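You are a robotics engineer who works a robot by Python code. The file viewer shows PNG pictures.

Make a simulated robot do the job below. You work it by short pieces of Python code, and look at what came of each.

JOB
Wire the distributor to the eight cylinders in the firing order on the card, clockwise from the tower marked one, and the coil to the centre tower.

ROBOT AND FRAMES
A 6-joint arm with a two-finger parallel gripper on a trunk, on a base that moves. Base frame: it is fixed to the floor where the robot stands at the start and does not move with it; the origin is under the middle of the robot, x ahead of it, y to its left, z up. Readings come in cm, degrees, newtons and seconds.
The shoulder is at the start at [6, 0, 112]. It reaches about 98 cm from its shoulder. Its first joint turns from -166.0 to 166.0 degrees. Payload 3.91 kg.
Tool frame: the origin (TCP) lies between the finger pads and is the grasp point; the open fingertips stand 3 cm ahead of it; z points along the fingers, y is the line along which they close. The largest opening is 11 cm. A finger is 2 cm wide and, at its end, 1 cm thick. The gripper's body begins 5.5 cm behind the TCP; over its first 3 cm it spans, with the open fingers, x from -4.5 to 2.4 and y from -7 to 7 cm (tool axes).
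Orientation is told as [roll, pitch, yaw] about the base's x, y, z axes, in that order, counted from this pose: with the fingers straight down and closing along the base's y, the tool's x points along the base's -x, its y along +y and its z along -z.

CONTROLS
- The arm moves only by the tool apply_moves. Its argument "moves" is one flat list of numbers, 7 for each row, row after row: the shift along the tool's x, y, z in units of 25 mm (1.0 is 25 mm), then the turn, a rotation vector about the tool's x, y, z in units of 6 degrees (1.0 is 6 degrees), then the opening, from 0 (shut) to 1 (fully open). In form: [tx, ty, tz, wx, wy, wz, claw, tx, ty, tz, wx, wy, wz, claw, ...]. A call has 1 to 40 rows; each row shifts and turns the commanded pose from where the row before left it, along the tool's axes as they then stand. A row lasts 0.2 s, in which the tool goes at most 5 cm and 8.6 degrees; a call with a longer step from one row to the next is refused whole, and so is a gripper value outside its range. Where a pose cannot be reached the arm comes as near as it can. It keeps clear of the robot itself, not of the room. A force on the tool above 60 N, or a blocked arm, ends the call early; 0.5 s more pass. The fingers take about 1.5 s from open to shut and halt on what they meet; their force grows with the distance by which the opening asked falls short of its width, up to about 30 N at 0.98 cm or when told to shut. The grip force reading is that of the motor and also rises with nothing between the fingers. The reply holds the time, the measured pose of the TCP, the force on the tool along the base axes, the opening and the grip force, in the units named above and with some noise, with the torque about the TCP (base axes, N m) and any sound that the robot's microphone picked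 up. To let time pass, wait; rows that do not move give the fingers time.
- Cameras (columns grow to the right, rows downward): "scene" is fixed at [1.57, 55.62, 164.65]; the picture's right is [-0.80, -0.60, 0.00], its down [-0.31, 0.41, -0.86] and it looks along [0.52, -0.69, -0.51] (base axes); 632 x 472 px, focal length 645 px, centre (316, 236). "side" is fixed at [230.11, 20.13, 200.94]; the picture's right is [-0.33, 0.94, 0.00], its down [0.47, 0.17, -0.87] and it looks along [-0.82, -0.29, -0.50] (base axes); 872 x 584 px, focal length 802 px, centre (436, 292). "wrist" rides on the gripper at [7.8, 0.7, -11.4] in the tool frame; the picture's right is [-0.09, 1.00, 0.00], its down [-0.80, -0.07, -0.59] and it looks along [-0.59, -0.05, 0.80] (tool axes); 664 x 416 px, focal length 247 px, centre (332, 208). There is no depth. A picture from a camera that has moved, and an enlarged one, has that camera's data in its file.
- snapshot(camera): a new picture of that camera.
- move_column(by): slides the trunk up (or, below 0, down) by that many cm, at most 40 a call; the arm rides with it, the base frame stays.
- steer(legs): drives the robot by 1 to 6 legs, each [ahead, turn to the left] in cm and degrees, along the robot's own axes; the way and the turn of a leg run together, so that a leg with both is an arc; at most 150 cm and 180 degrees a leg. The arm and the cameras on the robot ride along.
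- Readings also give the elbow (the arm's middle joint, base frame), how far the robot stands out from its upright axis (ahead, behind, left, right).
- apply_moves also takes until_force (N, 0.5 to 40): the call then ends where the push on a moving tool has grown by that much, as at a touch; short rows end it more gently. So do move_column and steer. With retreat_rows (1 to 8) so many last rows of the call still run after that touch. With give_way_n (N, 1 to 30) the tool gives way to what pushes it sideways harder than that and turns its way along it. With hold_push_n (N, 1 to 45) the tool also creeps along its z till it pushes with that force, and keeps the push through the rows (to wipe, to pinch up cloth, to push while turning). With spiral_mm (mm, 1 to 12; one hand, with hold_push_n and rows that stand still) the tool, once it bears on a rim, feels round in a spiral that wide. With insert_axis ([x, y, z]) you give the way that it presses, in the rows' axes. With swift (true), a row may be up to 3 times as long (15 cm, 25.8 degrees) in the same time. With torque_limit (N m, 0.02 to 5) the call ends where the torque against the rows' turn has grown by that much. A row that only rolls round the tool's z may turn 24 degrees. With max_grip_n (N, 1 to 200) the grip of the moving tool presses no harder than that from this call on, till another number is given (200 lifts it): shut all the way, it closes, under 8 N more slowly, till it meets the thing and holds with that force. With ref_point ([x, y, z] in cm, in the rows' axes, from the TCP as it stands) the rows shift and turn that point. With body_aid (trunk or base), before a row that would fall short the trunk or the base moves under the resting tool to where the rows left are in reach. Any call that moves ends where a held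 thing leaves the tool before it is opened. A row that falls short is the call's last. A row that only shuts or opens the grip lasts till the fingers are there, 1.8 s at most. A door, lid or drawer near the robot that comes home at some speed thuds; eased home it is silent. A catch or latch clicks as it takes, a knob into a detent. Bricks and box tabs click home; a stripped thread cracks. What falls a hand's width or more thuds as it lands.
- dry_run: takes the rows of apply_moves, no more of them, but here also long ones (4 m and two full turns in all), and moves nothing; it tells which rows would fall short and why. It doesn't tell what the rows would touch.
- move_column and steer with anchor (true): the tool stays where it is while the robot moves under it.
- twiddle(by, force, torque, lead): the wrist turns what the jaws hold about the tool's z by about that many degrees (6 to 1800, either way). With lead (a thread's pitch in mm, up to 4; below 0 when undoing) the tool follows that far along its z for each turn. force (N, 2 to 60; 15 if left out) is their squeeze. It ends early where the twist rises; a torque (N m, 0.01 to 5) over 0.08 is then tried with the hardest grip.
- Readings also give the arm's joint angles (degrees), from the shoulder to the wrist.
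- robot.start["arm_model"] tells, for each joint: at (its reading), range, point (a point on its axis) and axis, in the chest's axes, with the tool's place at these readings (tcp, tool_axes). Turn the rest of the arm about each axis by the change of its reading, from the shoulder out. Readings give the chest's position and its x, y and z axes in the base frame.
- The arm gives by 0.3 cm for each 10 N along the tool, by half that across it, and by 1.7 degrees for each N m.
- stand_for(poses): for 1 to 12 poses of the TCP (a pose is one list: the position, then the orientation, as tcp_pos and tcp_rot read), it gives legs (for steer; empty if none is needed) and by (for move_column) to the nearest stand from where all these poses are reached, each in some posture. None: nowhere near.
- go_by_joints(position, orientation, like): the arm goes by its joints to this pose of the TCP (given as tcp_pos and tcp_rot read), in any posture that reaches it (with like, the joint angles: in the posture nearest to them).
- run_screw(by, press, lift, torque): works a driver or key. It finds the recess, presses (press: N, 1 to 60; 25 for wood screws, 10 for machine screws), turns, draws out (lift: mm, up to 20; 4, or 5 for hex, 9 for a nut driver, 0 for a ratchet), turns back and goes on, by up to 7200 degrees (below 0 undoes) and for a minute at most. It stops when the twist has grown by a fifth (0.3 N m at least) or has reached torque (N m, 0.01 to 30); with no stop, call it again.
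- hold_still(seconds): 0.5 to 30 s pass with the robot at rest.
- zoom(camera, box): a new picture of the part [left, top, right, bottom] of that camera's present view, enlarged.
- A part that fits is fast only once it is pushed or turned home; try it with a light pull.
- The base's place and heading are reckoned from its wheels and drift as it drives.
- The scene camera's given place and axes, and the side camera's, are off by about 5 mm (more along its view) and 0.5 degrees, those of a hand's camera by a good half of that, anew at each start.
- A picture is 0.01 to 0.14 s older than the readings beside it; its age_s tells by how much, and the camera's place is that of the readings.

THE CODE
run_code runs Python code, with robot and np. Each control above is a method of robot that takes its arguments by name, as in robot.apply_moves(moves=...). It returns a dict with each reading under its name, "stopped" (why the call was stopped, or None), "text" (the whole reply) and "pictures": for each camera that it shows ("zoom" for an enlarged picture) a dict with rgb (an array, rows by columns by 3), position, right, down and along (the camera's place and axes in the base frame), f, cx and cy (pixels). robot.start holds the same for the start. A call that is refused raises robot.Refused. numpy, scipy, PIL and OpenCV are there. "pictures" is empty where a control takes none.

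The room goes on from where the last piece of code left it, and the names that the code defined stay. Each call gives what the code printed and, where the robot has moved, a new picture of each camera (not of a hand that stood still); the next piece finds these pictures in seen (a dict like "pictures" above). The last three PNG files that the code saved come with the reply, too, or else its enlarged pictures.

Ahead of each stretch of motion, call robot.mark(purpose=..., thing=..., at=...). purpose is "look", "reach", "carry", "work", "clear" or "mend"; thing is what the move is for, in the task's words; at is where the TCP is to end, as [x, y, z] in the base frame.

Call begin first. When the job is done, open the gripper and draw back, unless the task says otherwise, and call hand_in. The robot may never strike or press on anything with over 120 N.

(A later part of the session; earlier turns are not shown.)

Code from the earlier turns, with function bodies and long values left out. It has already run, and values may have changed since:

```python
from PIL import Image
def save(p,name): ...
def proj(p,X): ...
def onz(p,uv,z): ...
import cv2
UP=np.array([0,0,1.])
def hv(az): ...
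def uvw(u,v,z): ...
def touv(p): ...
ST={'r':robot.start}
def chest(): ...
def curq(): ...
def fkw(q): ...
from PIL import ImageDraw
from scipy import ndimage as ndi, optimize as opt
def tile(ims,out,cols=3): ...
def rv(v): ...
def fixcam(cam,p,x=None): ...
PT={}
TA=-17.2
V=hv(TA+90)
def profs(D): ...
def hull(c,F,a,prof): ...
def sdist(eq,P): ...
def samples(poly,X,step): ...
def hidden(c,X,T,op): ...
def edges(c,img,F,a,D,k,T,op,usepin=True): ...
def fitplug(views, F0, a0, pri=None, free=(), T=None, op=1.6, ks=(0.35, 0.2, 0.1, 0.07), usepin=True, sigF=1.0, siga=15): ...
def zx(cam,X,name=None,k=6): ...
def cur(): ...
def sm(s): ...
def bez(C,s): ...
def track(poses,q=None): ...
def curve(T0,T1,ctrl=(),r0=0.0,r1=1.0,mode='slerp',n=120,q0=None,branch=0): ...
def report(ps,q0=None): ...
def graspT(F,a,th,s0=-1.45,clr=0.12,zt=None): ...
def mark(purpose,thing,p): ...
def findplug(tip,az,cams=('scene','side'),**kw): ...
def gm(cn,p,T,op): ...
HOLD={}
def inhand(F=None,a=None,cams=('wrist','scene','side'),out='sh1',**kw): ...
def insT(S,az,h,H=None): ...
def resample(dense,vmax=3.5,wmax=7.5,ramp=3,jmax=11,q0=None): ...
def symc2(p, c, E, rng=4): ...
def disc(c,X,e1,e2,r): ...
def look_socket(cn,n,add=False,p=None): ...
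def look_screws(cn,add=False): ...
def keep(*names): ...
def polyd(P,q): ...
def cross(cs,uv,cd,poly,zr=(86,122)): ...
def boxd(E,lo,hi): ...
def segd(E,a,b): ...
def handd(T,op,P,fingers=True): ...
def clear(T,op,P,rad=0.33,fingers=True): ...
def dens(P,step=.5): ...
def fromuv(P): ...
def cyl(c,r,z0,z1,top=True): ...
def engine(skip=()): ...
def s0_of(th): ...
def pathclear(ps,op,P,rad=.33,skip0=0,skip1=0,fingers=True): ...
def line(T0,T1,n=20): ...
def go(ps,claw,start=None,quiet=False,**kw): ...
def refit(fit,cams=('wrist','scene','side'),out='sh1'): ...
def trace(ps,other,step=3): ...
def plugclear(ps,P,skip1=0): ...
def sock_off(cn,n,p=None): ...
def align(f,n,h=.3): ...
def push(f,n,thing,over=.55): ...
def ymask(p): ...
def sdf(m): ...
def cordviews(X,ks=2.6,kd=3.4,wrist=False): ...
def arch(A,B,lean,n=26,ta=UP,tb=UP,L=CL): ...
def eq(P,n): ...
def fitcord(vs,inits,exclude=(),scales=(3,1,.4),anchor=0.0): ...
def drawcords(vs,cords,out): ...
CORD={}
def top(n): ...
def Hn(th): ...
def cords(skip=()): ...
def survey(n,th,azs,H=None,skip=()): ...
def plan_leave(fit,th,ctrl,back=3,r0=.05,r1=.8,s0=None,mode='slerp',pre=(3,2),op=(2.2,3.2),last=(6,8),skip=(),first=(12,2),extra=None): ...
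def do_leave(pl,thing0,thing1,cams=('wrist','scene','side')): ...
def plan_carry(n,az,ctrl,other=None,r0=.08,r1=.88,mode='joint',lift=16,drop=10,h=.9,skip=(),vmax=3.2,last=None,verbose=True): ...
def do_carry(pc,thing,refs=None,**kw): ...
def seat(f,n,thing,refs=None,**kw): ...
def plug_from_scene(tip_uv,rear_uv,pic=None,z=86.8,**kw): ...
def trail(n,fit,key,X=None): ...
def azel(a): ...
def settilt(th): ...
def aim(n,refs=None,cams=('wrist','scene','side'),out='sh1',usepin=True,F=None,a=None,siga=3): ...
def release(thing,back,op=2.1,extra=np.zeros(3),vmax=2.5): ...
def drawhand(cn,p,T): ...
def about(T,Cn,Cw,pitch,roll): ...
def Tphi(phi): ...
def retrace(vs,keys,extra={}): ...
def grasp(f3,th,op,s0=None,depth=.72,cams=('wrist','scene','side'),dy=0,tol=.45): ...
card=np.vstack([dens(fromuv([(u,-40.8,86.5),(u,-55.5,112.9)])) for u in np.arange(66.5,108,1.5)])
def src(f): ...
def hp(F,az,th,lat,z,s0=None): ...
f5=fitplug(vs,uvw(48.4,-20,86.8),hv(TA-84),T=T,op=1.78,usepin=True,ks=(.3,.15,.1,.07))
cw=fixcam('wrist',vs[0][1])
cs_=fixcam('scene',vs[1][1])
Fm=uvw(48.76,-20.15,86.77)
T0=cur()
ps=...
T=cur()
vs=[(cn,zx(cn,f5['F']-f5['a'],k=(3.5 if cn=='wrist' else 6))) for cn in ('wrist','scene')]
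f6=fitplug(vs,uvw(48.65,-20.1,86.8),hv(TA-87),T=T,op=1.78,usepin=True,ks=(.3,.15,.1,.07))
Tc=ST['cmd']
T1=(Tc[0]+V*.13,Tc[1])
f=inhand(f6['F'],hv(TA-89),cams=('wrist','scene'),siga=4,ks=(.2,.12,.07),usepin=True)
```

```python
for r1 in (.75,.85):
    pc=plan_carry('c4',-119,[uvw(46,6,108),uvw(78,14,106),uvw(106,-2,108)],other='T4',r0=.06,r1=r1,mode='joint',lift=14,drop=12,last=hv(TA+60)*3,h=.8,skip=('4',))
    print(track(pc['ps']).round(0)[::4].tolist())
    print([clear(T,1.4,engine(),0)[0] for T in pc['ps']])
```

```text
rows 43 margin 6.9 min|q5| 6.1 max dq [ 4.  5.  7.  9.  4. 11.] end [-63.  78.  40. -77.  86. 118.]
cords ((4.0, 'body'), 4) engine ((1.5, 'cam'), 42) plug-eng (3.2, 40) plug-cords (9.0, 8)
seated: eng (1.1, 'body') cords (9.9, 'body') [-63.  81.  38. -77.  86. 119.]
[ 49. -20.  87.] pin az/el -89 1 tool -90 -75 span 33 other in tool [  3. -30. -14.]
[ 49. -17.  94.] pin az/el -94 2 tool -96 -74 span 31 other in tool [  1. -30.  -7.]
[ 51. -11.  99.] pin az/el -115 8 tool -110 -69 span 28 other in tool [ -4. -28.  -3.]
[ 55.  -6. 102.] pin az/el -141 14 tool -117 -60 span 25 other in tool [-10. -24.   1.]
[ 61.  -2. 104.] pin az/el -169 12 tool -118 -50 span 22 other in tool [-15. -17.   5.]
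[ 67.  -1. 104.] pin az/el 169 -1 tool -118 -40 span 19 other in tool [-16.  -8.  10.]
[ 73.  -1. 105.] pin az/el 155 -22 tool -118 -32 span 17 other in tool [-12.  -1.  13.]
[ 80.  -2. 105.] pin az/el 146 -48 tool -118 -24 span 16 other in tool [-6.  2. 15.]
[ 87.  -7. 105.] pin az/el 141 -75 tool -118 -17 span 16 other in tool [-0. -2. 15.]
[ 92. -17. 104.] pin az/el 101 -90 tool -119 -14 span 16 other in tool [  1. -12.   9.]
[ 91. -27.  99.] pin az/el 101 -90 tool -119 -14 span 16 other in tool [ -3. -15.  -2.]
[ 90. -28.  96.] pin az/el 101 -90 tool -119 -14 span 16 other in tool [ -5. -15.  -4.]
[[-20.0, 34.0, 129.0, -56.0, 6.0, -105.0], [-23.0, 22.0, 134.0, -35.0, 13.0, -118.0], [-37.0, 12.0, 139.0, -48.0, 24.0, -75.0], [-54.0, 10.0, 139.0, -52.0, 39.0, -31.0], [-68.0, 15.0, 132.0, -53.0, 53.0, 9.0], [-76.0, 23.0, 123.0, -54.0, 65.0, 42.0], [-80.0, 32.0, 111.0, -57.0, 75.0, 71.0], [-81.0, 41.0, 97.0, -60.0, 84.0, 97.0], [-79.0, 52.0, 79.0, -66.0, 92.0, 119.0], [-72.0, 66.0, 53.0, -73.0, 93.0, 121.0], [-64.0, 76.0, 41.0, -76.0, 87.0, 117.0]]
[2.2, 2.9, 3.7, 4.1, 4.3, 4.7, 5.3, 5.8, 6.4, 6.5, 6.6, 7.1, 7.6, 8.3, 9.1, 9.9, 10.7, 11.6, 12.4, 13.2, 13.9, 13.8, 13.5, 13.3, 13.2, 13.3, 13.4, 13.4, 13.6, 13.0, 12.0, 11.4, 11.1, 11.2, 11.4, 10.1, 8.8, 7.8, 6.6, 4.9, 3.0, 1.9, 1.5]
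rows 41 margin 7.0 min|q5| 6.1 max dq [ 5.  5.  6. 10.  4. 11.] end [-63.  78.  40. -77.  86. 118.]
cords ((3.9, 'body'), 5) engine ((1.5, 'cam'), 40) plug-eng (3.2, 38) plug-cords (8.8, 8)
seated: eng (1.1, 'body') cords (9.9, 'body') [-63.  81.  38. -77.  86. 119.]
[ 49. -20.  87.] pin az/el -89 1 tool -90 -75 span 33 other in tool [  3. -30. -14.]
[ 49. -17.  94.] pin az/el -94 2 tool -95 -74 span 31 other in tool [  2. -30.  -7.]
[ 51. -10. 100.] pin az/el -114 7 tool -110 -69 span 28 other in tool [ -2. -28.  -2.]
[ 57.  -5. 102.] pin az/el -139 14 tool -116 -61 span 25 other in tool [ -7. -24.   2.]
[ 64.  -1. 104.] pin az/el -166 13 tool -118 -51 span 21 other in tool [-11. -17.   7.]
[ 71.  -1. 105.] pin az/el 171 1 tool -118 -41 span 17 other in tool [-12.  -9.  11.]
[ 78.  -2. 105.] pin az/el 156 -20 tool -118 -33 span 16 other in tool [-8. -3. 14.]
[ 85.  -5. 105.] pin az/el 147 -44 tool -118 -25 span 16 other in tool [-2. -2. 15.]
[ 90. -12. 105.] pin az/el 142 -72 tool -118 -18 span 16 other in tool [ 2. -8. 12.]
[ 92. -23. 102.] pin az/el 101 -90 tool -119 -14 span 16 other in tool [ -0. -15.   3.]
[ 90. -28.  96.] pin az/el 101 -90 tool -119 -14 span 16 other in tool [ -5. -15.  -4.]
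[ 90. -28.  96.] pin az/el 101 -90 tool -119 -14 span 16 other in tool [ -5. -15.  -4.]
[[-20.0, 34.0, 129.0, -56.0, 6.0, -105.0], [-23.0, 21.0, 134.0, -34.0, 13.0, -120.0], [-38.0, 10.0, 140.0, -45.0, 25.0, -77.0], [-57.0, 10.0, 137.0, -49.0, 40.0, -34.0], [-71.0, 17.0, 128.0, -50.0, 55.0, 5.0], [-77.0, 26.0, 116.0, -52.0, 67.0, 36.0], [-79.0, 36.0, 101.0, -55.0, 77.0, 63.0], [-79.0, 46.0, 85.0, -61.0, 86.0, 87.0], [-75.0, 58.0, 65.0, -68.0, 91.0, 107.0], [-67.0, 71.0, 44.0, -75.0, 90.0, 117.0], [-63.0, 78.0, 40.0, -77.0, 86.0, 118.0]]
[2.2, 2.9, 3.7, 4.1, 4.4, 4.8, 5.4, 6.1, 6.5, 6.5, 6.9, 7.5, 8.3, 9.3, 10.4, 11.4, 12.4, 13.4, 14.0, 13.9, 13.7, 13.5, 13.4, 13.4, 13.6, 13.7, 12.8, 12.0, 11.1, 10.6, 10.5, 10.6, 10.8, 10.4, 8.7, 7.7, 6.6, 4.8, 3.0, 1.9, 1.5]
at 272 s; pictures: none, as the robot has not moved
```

```python
pc=plan_carry('c4',-119,[uvw(45,5,108),uvw(78,19,106),uvw(108,0,108)],other='T4',r0=.06,r1=.74,mode='joint',lift=14,drop=12,last=hv(TA+60)*3,h=.8,skip=('4',))
refs=['c4','c3']
if pc['ok']: f=do_carry(pc,'lead for cylinder 4, cylinder end',refs)
```

```text
rows 44 margin 6.2 min|q5| 6.1 max dq [ 5.  5.  7. 10.  4. 11.] end [-63.  78.  40. -77.  86. 118.]
cords ((4.1, 'body'), 4) engine ((1.5, 'cam'), 43) plug-eng (3.2, 41) plug-cords (9.3, 7)
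seated: eng (1.1, 'body') cords (9.9, 'body') [-63.  81.  38. -77.  86. 119.]
[ 49. -20.  87.] pin az/el -89 1 tool -90 -75 span 33 other in tool [  3. -30. -14.]
[ 49. -17.  94.] pin az/el -94 2 tool -95 -74 span 31 other in tool [  1. -30.  -7.]
[ 51. -11.  99.] pin az/el -114 7 tool -110 -69 span 29 other in tool [ -3. -29.  -3.]
[ 55.  -5. 102.] pin az/el -139 14 tool -116 -61 span 26 other in tool [ -9. -25.   1.]
[ 60.  -1. 103.] pin az/el -167 13 tool -118 -51 span 23 other in tool [-14. -18.   6.]
[ 66.   1. 104.] pin az/el 171 1 tool -118 -41 span 20 other in tool [-17. -10.  10.]
[ 72.   1. 105.] pin az/el 156 -20 tool -118 -32 span 18 other in tool [-14.  -2.  14.]
[ 79.  -0. 105.] pin az/el 147 -45 tool -118 -24 span 18 other in tool [-7.  2. 17.]
[ 86.  -4. 105.] pin az/el 142 -72 tool -118 -18 span 17 other in tool [-1. -1. 17.]
[ 92. -14. 105.] pin az/el 101 -90 tool -119 -14 span 17 other in tool [  0. -10.  12.]
[ 91. -26. 100.] pin az/el 101 -90 tool -119 -14 span 16 other in tool [ -1. -15.   0.]
[ 90. -28.  96.] pin az/el 101 -90 tool -119 -14 span 16 other in tool [ -5. -15.  -4.]
t 281.3 stop None err [-0.02  0.29 -0.12] [0.14 0.23 0.07] F [0.2, 0.9, -0.6] Tq [0.01, -0.01, 0.02] open 1.34 30.3 None
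refs [] shift [0. 0. 0.]
in hand [ 1.22 -0.02  2.92] 13.5 tip-socket [-0.09  0.27  0.7 ] lean [-0.4  0.6] [85, 51, 3] [0.01 0.01 0.01 0.25 0.29]
at 282 s; pictures: scene, wrist, side, sh1.png
```

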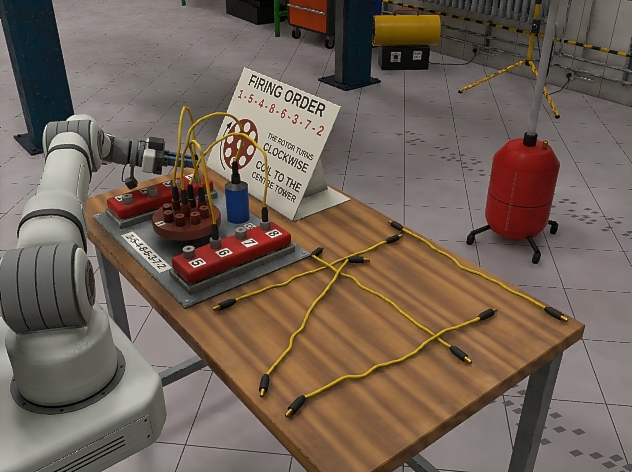

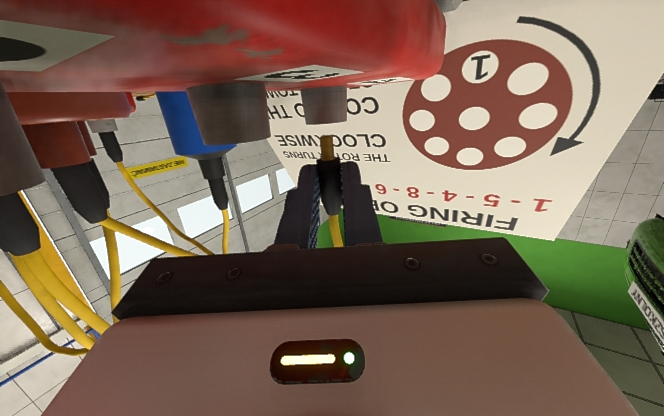

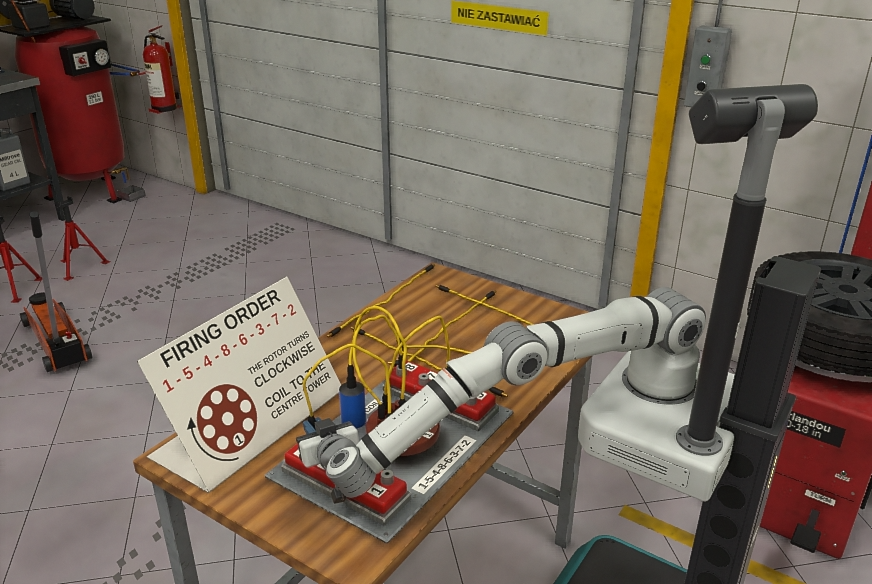

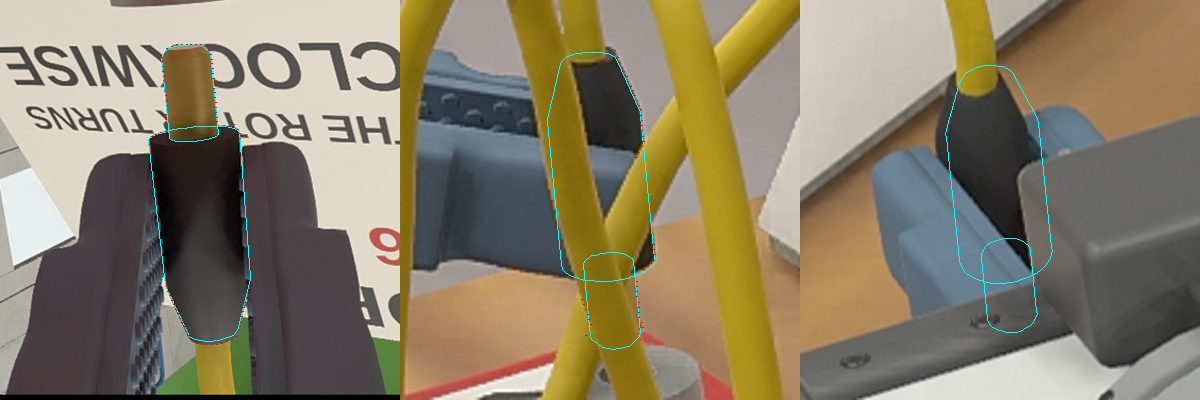

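```python
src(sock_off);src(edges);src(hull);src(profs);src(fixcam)
pw=zx('wrist',PT['c4']+UP*.8,k=4.5);ps_=zx('scene',PT['c4']+UP*1.5,k=10);pd=zx('side',PT['c4']+UP*2,k=10)
def ovl(cn,p,Ps,col=(0,255,255),g=.7):
    c=fixcam(cn,p);im=Image.fromarray((255*(np.asarray(p['rgb'])/255.)**g).astype(np.uint8));d=ImageDraw.Draw(im)
    for P in Ps:
        q=proj(c,P);d.line([tuple(x) for x in q],fill=col)
    return im
def ring(C,r): 
    t=np.linspace(0,2*np.pi,40);return C+np.c_[r*np.cos(t),r*np.sin(t),0*t]
Ps=[ring(PT[n],r) for n in ('c4','c3') for r in (1.2,.5)]+[ring(PT[n]-UP*1.8,1.3) for n in ('c4','c3')]
tile([ovl('wrist',pw,Ps),ovl('scene',ps_,Ps),ovl('side',pd,Ps)],'sh3',2)
```

```text
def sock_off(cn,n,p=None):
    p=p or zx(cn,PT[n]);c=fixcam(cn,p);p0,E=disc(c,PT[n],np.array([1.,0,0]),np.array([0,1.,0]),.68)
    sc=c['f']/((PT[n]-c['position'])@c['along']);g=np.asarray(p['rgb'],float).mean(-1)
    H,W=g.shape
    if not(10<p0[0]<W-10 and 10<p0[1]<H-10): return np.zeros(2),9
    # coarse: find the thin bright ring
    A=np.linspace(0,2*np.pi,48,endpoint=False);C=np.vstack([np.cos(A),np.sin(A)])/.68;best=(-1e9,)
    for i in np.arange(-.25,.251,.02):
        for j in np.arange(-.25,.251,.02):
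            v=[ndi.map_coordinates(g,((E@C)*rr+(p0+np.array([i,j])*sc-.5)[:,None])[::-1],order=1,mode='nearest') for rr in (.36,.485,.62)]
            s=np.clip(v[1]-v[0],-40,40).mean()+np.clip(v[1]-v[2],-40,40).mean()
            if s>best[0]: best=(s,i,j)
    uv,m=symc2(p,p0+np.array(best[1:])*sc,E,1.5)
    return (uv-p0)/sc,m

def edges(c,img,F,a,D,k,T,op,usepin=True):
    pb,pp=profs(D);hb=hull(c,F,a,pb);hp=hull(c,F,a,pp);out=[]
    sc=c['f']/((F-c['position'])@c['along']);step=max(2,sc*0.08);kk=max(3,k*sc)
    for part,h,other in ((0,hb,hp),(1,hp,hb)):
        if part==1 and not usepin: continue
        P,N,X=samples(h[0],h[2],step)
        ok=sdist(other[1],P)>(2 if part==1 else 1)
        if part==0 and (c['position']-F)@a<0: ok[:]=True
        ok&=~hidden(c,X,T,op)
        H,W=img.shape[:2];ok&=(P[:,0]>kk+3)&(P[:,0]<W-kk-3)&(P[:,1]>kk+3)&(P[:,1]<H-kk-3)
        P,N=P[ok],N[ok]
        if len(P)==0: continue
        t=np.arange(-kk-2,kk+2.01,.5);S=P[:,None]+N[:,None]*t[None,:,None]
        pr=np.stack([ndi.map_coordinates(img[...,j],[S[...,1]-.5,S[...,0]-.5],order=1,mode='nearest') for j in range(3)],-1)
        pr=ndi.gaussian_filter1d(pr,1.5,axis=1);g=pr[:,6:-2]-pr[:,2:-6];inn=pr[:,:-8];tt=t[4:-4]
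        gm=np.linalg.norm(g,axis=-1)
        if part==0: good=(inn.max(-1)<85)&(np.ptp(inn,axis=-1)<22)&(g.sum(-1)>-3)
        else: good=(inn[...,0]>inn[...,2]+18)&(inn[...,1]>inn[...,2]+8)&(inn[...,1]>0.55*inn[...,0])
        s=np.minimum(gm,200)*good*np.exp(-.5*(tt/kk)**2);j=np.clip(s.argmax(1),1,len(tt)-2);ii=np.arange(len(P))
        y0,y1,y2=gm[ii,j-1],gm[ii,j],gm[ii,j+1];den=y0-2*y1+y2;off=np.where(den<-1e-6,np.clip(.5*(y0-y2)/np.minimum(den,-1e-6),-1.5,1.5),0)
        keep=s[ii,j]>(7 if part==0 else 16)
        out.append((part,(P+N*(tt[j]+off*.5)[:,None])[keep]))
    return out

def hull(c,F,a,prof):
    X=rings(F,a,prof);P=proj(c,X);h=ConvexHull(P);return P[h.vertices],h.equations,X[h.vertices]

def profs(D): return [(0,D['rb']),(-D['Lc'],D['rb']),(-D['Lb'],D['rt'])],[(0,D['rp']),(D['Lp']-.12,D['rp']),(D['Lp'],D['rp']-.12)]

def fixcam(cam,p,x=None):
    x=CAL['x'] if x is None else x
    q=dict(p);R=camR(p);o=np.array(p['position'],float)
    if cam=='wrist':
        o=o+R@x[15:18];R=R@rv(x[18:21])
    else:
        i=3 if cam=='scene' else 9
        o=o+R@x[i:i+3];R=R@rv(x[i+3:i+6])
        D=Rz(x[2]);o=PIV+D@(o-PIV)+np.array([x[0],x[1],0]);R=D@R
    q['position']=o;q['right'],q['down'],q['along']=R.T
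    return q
at 282 s; pictures: sh3.png
```

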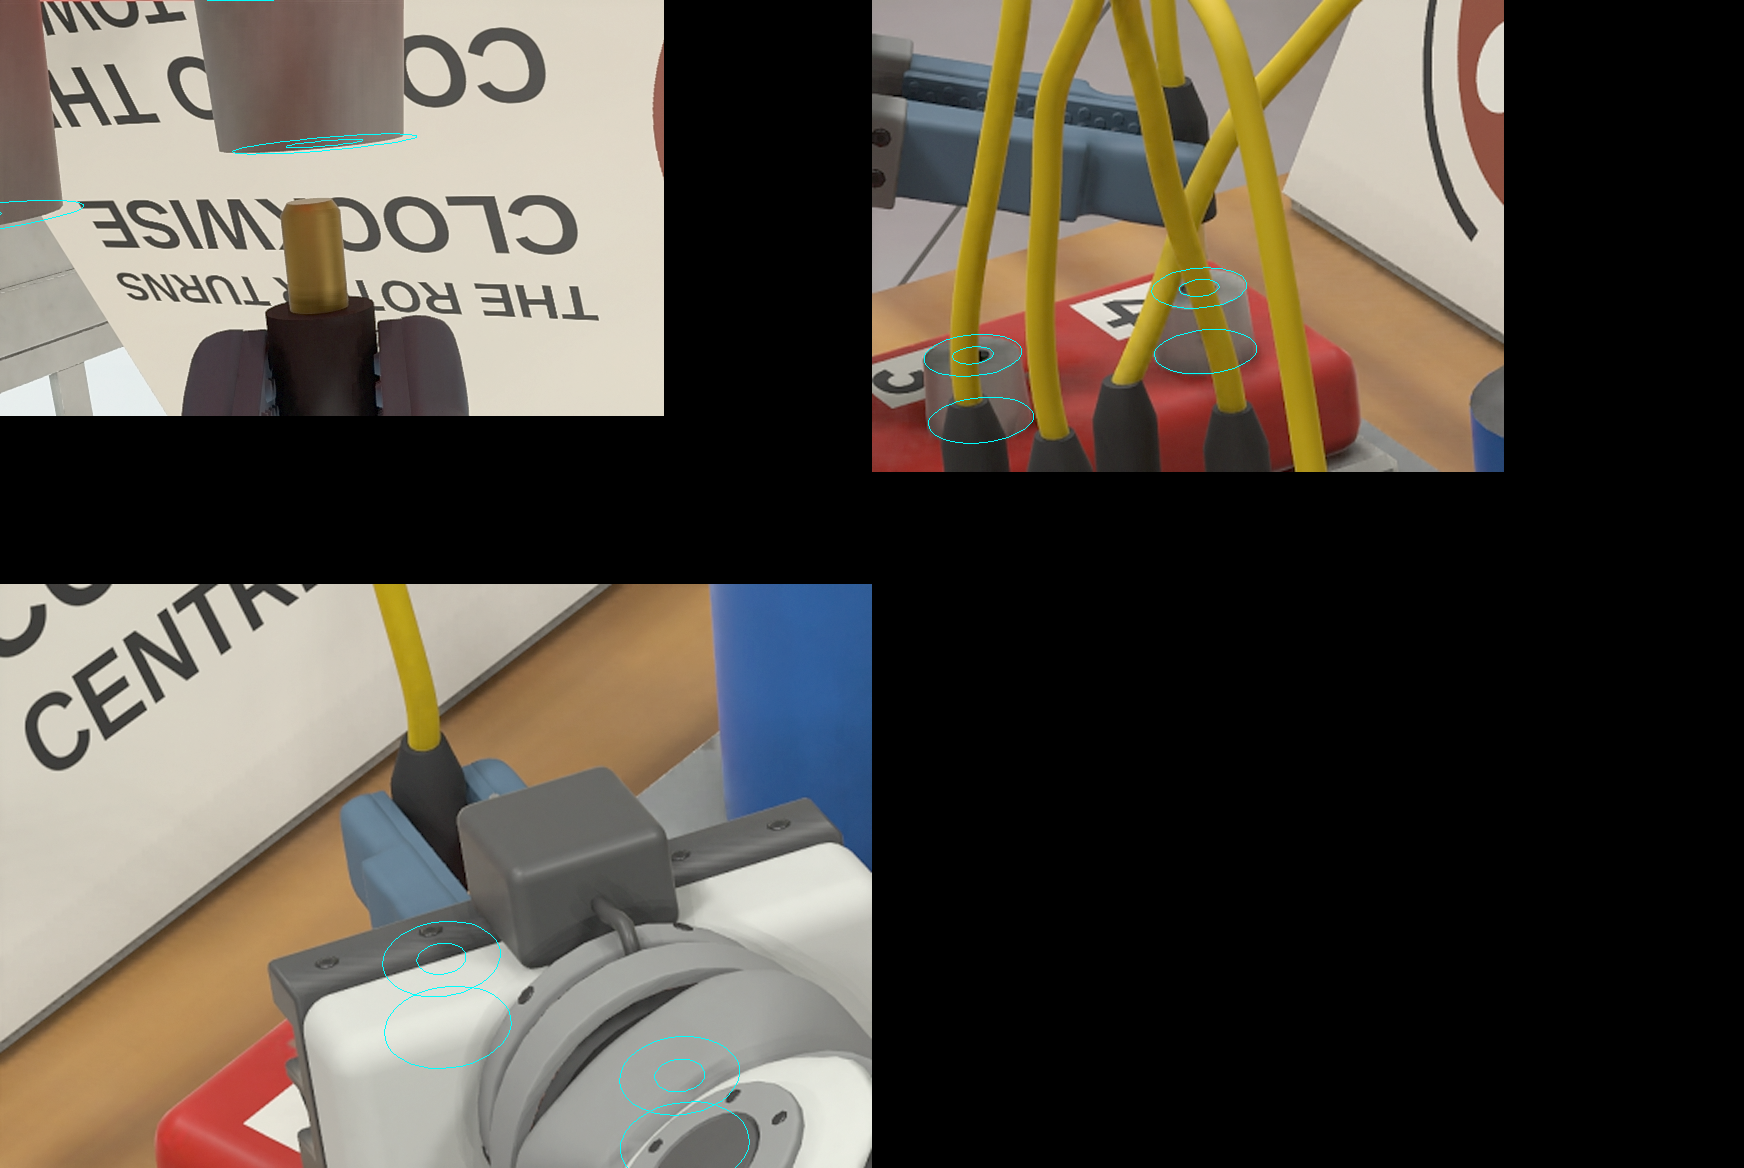

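```python
if 'sock_off0' not in globals(): sock_off0=sock_off
def sock_sil(cn,n,p=None):
    p=p or zx(cn,PT[n]-UP*.5,k=4);c=fixcam(cn,p);img=np.asarray(p['rgb'],float);H,W=img.shape[:2]
    r1,r0=(1.2,1.3) if n[0]=='c' else (0.98,1.08)
    X=np.vstack([ring(PT[n],r1),ring(PT[n]-UP*1.8,r0)]);sc=c['f']/((PT[n]-c['position'])@c['along'])
    v=PT[n]-c['position'];s=np.cross(v,UP);s/=np.linalg.norm(s);fw=np.cross(UP,s);rim=-fw if v[2]>0 else fw
    pts=[]
    for sg in (-1,1):
        for h in np.linspace(.15,1.0,10): Q=PT[n]-UP*h+sg*s*(r1+(r0-r1)*h/1.8);pts.append((Q,sg*s))
    for t in np.linspace(-.8,.8,12): Q=PT[n]+r1*(s*t+rim*np.sqrt(1-t*t));pts.append((Q,UP))
    P=np.array([proj(c,Q) for Q,_ in pts]);N=np.array([proj(c,Q+d*.1)-proj(c,Q) for Q,d in pts]);N/=np.linalg.norm(N,axis=1)[:,None]
    if P[:,0].min()<20 or P[:,0].max()>W-20 or P[:,1].min()<5 or P[:,1].max()>H-5: return np.zeros(2),9
    best=(-1,)
    sm_=ndi.gaussian_filter(img,(1,1,0))
    def val(Q): return np.stack([ndi.map_coordinates(sm_[...,j],[Q[:,1]-.5,Q[:,0]-.5],order=1,mode='nearest') for j in range(3)],-1)
    for i in np.arange(-.4,.401,.015):
        for j in np.arange(-.3,.301,.015):
            Q=P+np.array([i,j])*sc;g=np.minimum(np.linalg.norm(val(Q+N*2)-val(Q-N*2),axis=1),150).mean()
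            if g>best[0]: best=(g,i,j)
    return np.array(best[1:]),(0.1 if best[0]>30 else 9)
def sock_off(cn,n,p=None):
    if cn=='wrist':
        T=cur();C=T[0]+T[1]@np.array([7.8,.7,-11.4]);v=C-PT[n]
        if np.degrees(np.arctan2(v[2],np.linalg.norm(v[:2])))<8: return sock_sil(cn,n,p)
    return sock_off0(cn,n,p)
print(sock_sil('wrist','c4'),sock_sil('wrist','c3'))
refs=['c4','c3'];f=aim('c4',refs)
```

```text
(array([-0.16,  0.  ]), 0.1) (array([-0.16,  0.  ]), 0.1)
refs [('c4', [-0.17, -0.01]), ('c3', [-0.16, 0.0])] shift [ 0.14 -0.11  0.02]
in hand [ 1.21 -0.02  2.95] 13.7 tip-socket [0.02 0.15 0.72] lean [-0.7  0.6] [86, 50, 30] [0.01 0.01 0.01 0.21 0.24]
at 282 s; pictures: sh1.png
```

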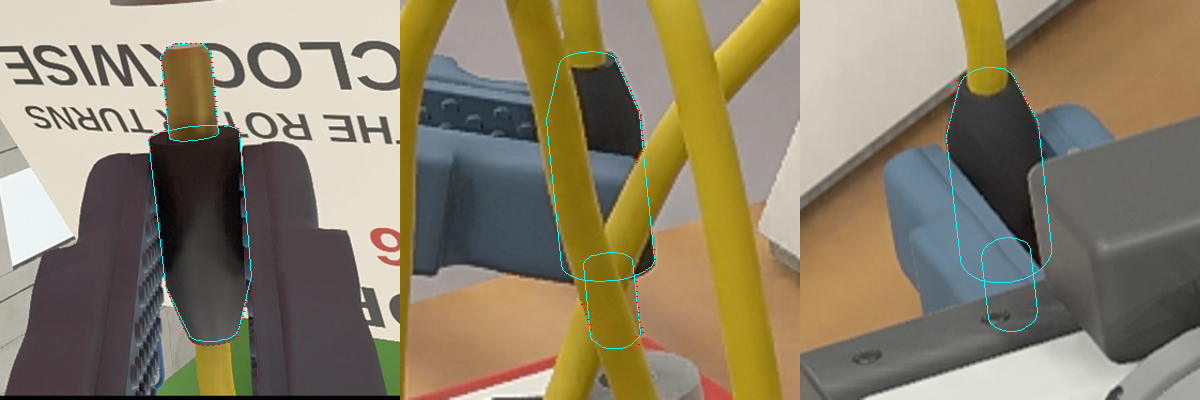

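```python
ok,f=seat(f,'c4','lead for cylinder 4, cylinder end',refs)
```

```text
t 282.5 stop None err [ 0.14 -0.1   0.02] [ 0.17 -0.23 -0.01] F [-0.1, 0.6, 0.6] Tq [-0.01, -0.02, 0.0] open 1.34 30.0 None
refs [('c4', [-0.1, 0.06]), ('c3', [-0.1, 0.05])] shift [ 0.06 -0.09 -0.04]
in hand [ 1.23 -0.01  2.9 ] 13.6 tip-socket [ 0.13 -0.03  0.25] lean [0.4 0.2] [86, 49, 35] [0.01 0.01 0.01 0.22 0.26]
t 283.8 stop None err [-0.03 -0.05  0.12] [ 0.02 -0.03 -0.01] F [2.2, 1.1, 3.4] Tq [0.01, 0.04, 0.02] open 1.34 29.6 None
t 285.5 stop None err [ 0.11 -0.01  0.54] [-0.62  0.37  0.11] F [0.8, 0.5, 12.2] Tq [-0.19, 0.18, 0.0] open 1.34 30.5 snap
in hand F [1.16 0.02 2.89] tilt 13.4 yaw 0.1 sd [0.02 0.02 0.01 0.48 0.56] [43, 30, 54]
face [0.05 0.02 0.13] [-52.3 -89. ] SNAP
at 286 s; pictures: scene, wrist, side, sh2.png, sh1.png
```

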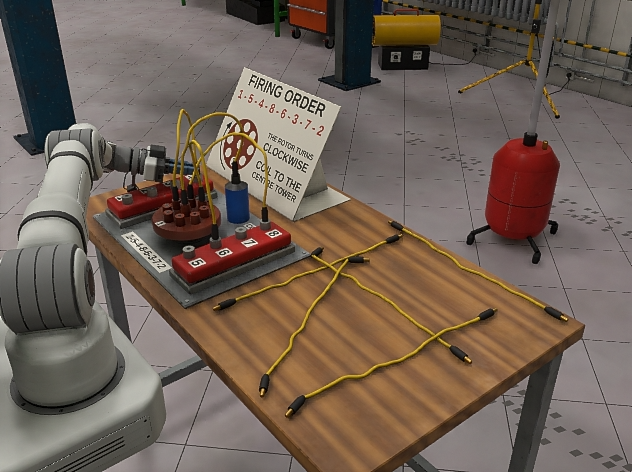

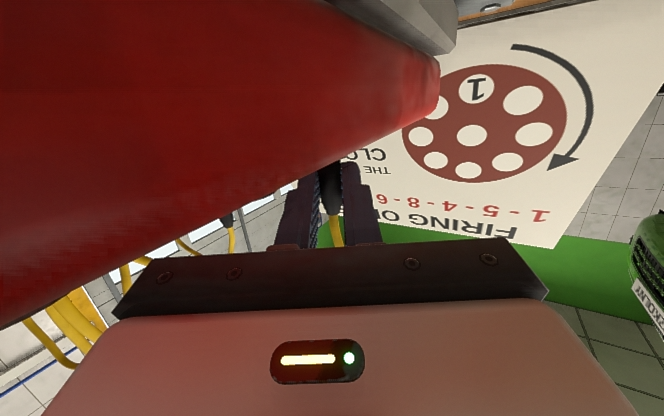

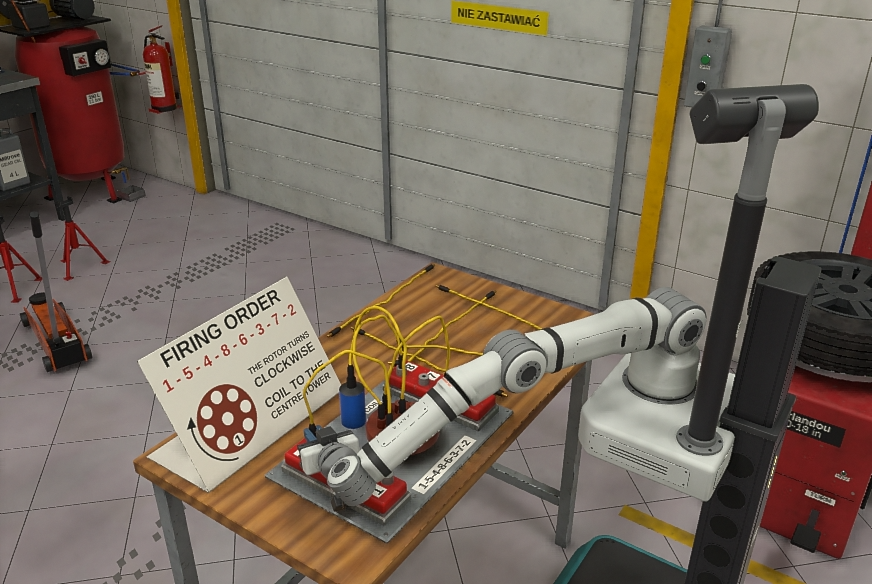

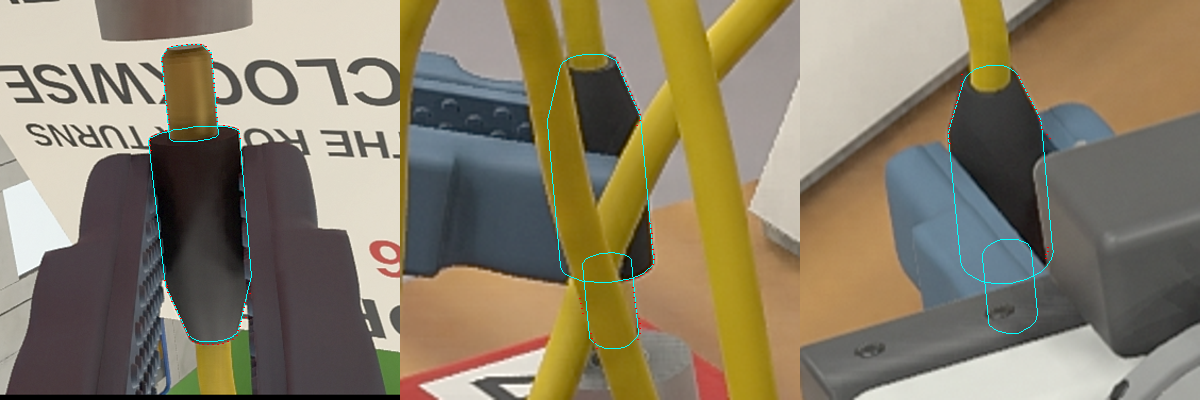

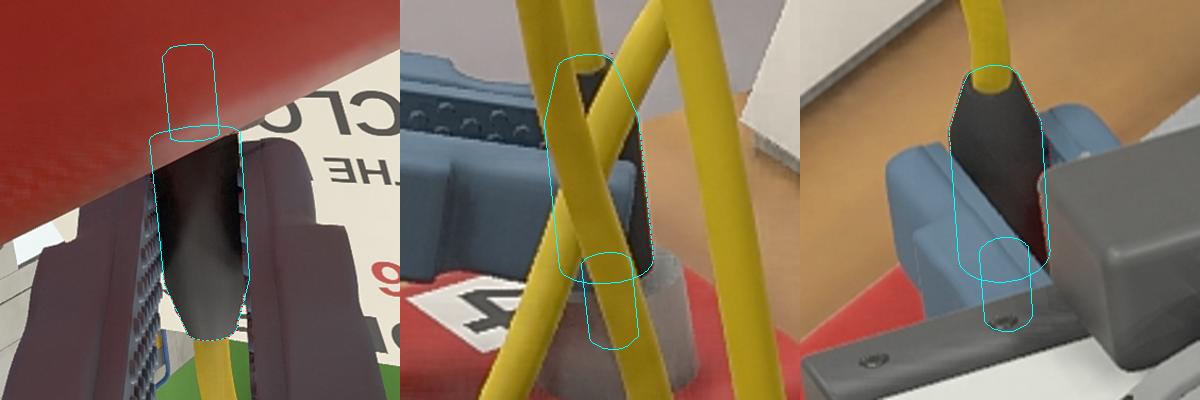

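```python
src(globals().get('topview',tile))
def ortho(cn,zs=86.4,u0=-5,u1=62,v0=-66,v1=6,s=14,k=2.2,X=None):
    p=zx(cn,uvw((u0+u1)/2,(v0+v1)/2,86) if X is None else X,k=k);c=fixcam(cn,p)
    uu,vv=np.meshgrid(np.arange(u0,u1,1/s),np.arange(v1,v0,-1/s));P=fromuv(np.c_[uu.ravel(),vv.ravel(),np.full(uu.size,zs)]);q=proj(c,P).reshape(*uu.shape,2).astype(np.float32)
    im=Image.fromarray(cv2.remap(np.asarray(p['rgb']).astype(np.uint8),q[...,0]-.5,q[...,1]-.5,cv2.INTER_CUBIC));d=ImageDraw.Draw(im)
    for u in range(int(np.ceil(u0/10))*10,int(u1),10): d.line([((u-u0)*s,0),((u-u0)*s,im.height)],fill=(255,255,255));d.text(((u-u0)*s+2,2),str(u))
    for v in range(int(np.ceil(v0/10))*10,int(v1),10): d.line([(0,(v1-v)*s),(im.width,(v1-v)*s)],fill=(255,255,255));d.text((2,(v1-v)*s+2),str(v))
    return im
ortho('scene',k=1.5).save('sh1.png')
a=zx('scene',uvw(42,-44,86),k=5);save(a,'sh3.png')
vs=cordviews(uvw(75,-22,104),ks=2.8)
CORD['4']=arch(top('T4'),top('c4'),0)
retrace(vs,['4','8','C','6'],extra={'4':[arch(top('T4'),top('c4'),l) for l in (-25,25)]});drawcords(vs,CORD,'sh2')
```

```text
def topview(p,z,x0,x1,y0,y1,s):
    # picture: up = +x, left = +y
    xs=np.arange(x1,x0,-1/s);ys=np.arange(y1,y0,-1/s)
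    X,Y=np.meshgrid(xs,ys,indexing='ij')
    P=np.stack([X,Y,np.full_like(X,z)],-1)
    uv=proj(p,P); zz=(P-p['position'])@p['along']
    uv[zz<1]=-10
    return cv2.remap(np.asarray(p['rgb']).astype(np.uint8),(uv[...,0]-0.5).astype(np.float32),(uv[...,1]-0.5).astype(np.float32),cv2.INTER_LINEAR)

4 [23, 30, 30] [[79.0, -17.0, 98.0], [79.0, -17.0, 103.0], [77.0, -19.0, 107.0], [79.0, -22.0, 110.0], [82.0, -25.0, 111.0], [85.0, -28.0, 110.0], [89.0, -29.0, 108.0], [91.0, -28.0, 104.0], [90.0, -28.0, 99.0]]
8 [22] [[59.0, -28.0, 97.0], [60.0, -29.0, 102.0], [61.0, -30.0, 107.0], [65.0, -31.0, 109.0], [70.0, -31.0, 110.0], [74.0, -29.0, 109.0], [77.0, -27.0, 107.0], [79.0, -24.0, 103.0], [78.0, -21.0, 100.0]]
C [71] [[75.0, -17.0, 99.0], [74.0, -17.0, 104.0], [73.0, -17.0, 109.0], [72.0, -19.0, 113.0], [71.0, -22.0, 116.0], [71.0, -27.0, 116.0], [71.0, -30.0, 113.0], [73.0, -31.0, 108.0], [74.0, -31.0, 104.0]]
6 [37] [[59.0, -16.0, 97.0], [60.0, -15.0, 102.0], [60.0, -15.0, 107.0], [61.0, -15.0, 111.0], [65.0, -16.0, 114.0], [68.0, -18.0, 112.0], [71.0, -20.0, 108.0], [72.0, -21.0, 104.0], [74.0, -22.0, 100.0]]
at 286 s; pictures: sh1.png, sh3.png, sh2.png
```

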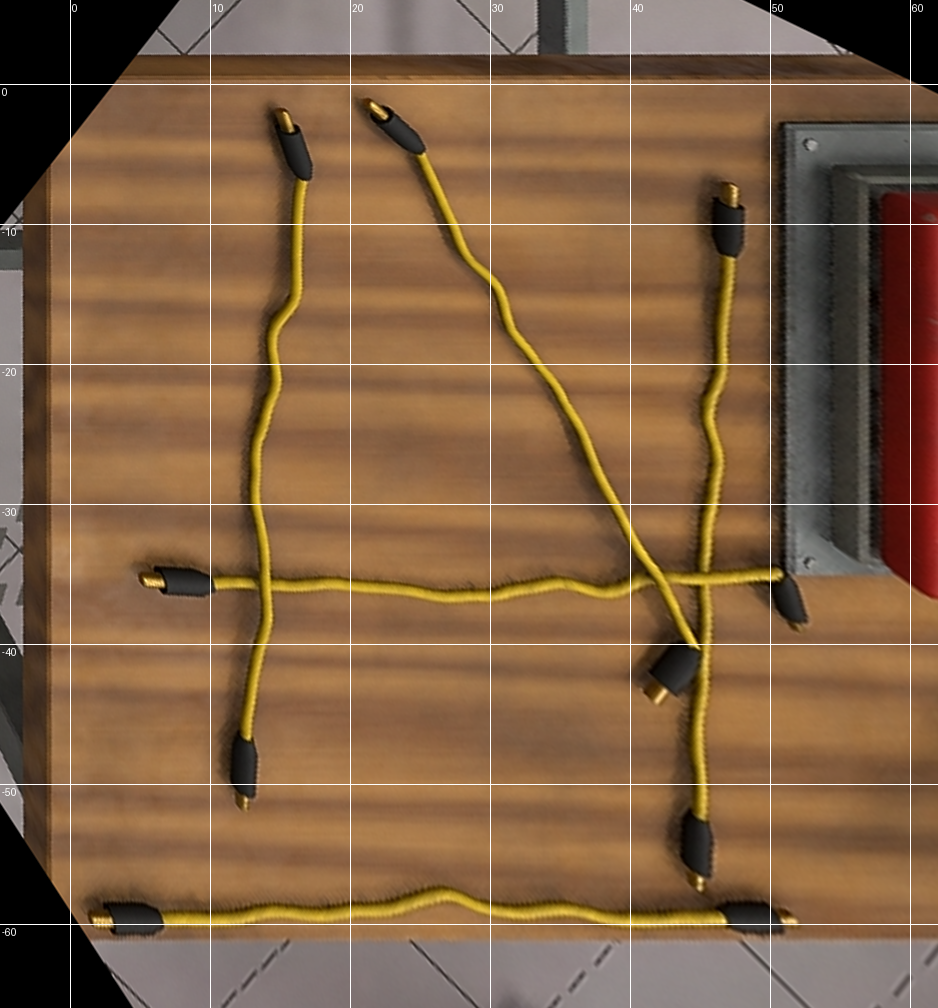

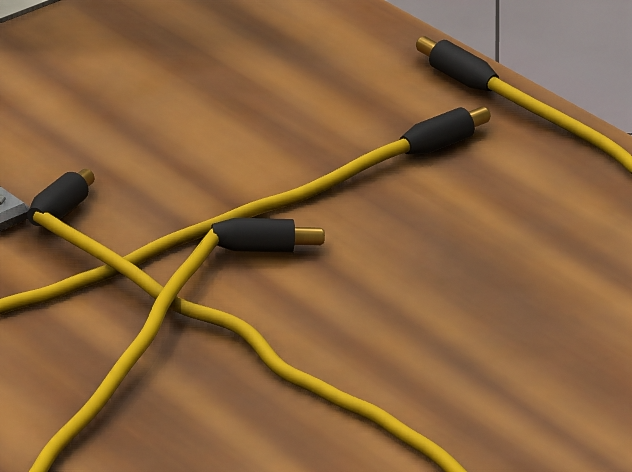

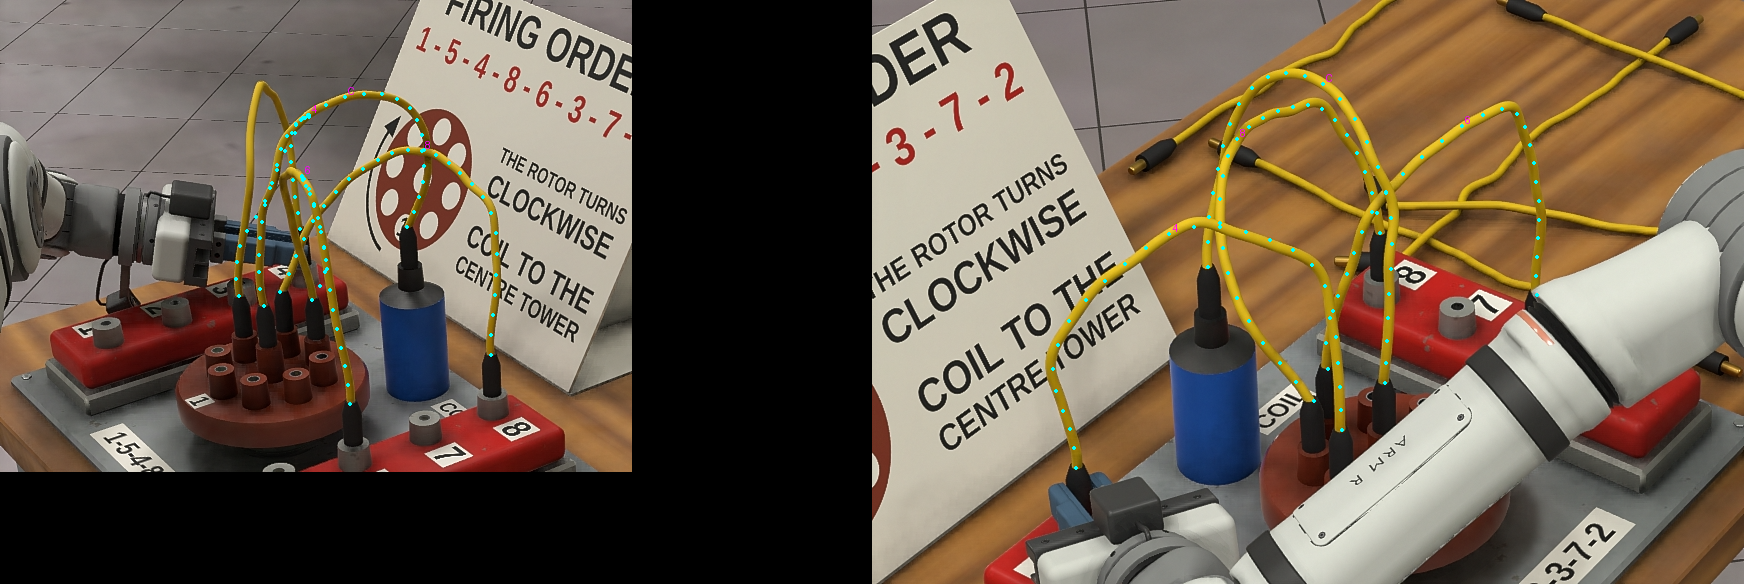

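```python
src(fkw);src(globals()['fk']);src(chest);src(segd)
init=eq(np.vstack([top('T4'),fromuv(np.array([(79.5,-16.5,104),(79.5,-16.5,110),(81,-18,114),(85,-22,114.5),(89,-27,109),(90.5,-28.5,104)])),top('c4')]),26)
P,sc=fitcord(vs,[init],exclude=[CORD[k] for k in ('8','C','6')],scales=(1.5,.5));CORD['4']=P;print(sc,touv(P)[::3].round(0).tolist());drawcords(vs,CORD,'sh2')
fD=findplug(uvw(21,-1.3,86.8),TA+135,ks=(.6,.35,.2,.1,.07));print(touv(fD['F']),azel(fD['a'])[0]-TA);tile(fD['ims'],'sh1')
for th in (40,50,55): survey('T3',th,[-50,-60,-70,-80])
```

```text
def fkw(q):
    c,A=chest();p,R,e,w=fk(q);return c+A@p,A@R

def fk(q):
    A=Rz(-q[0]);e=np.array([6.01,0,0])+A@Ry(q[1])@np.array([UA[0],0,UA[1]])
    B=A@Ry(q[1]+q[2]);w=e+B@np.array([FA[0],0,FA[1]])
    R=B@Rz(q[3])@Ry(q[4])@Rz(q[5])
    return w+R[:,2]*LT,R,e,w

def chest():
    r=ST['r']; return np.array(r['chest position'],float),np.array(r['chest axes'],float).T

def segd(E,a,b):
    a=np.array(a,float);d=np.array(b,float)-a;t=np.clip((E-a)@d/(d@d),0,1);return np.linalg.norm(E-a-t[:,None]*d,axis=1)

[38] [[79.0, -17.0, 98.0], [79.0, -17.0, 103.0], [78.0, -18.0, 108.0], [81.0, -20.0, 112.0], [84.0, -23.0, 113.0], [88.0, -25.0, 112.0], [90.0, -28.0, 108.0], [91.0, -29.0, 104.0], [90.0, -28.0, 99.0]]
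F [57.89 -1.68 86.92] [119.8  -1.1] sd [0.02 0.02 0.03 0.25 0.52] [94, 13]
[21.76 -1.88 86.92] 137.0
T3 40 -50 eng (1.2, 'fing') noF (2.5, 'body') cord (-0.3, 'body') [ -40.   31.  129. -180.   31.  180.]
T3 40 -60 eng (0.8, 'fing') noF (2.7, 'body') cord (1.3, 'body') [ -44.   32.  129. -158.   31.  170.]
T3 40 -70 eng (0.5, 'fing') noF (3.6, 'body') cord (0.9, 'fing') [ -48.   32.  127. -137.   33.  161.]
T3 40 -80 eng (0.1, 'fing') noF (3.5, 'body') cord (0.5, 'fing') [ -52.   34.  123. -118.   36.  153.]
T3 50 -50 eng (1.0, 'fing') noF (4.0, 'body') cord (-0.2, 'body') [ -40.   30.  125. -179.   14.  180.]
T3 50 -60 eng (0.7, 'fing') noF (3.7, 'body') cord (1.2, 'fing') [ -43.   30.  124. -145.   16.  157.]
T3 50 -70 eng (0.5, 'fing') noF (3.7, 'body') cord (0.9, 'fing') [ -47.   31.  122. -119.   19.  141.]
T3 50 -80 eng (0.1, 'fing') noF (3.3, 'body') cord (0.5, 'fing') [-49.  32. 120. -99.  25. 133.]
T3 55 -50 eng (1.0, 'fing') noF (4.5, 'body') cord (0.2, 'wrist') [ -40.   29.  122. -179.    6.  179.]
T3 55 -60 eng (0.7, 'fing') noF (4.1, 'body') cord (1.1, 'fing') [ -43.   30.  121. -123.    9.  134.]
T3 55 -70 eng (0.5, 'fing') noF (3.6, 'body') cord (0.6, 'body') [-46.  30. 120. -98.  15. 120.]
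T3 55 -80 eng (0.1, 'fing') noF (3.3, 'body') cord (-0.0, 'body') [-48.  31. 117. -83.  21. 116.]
at 286 s; pictures: sh2.png, sh1.png
```

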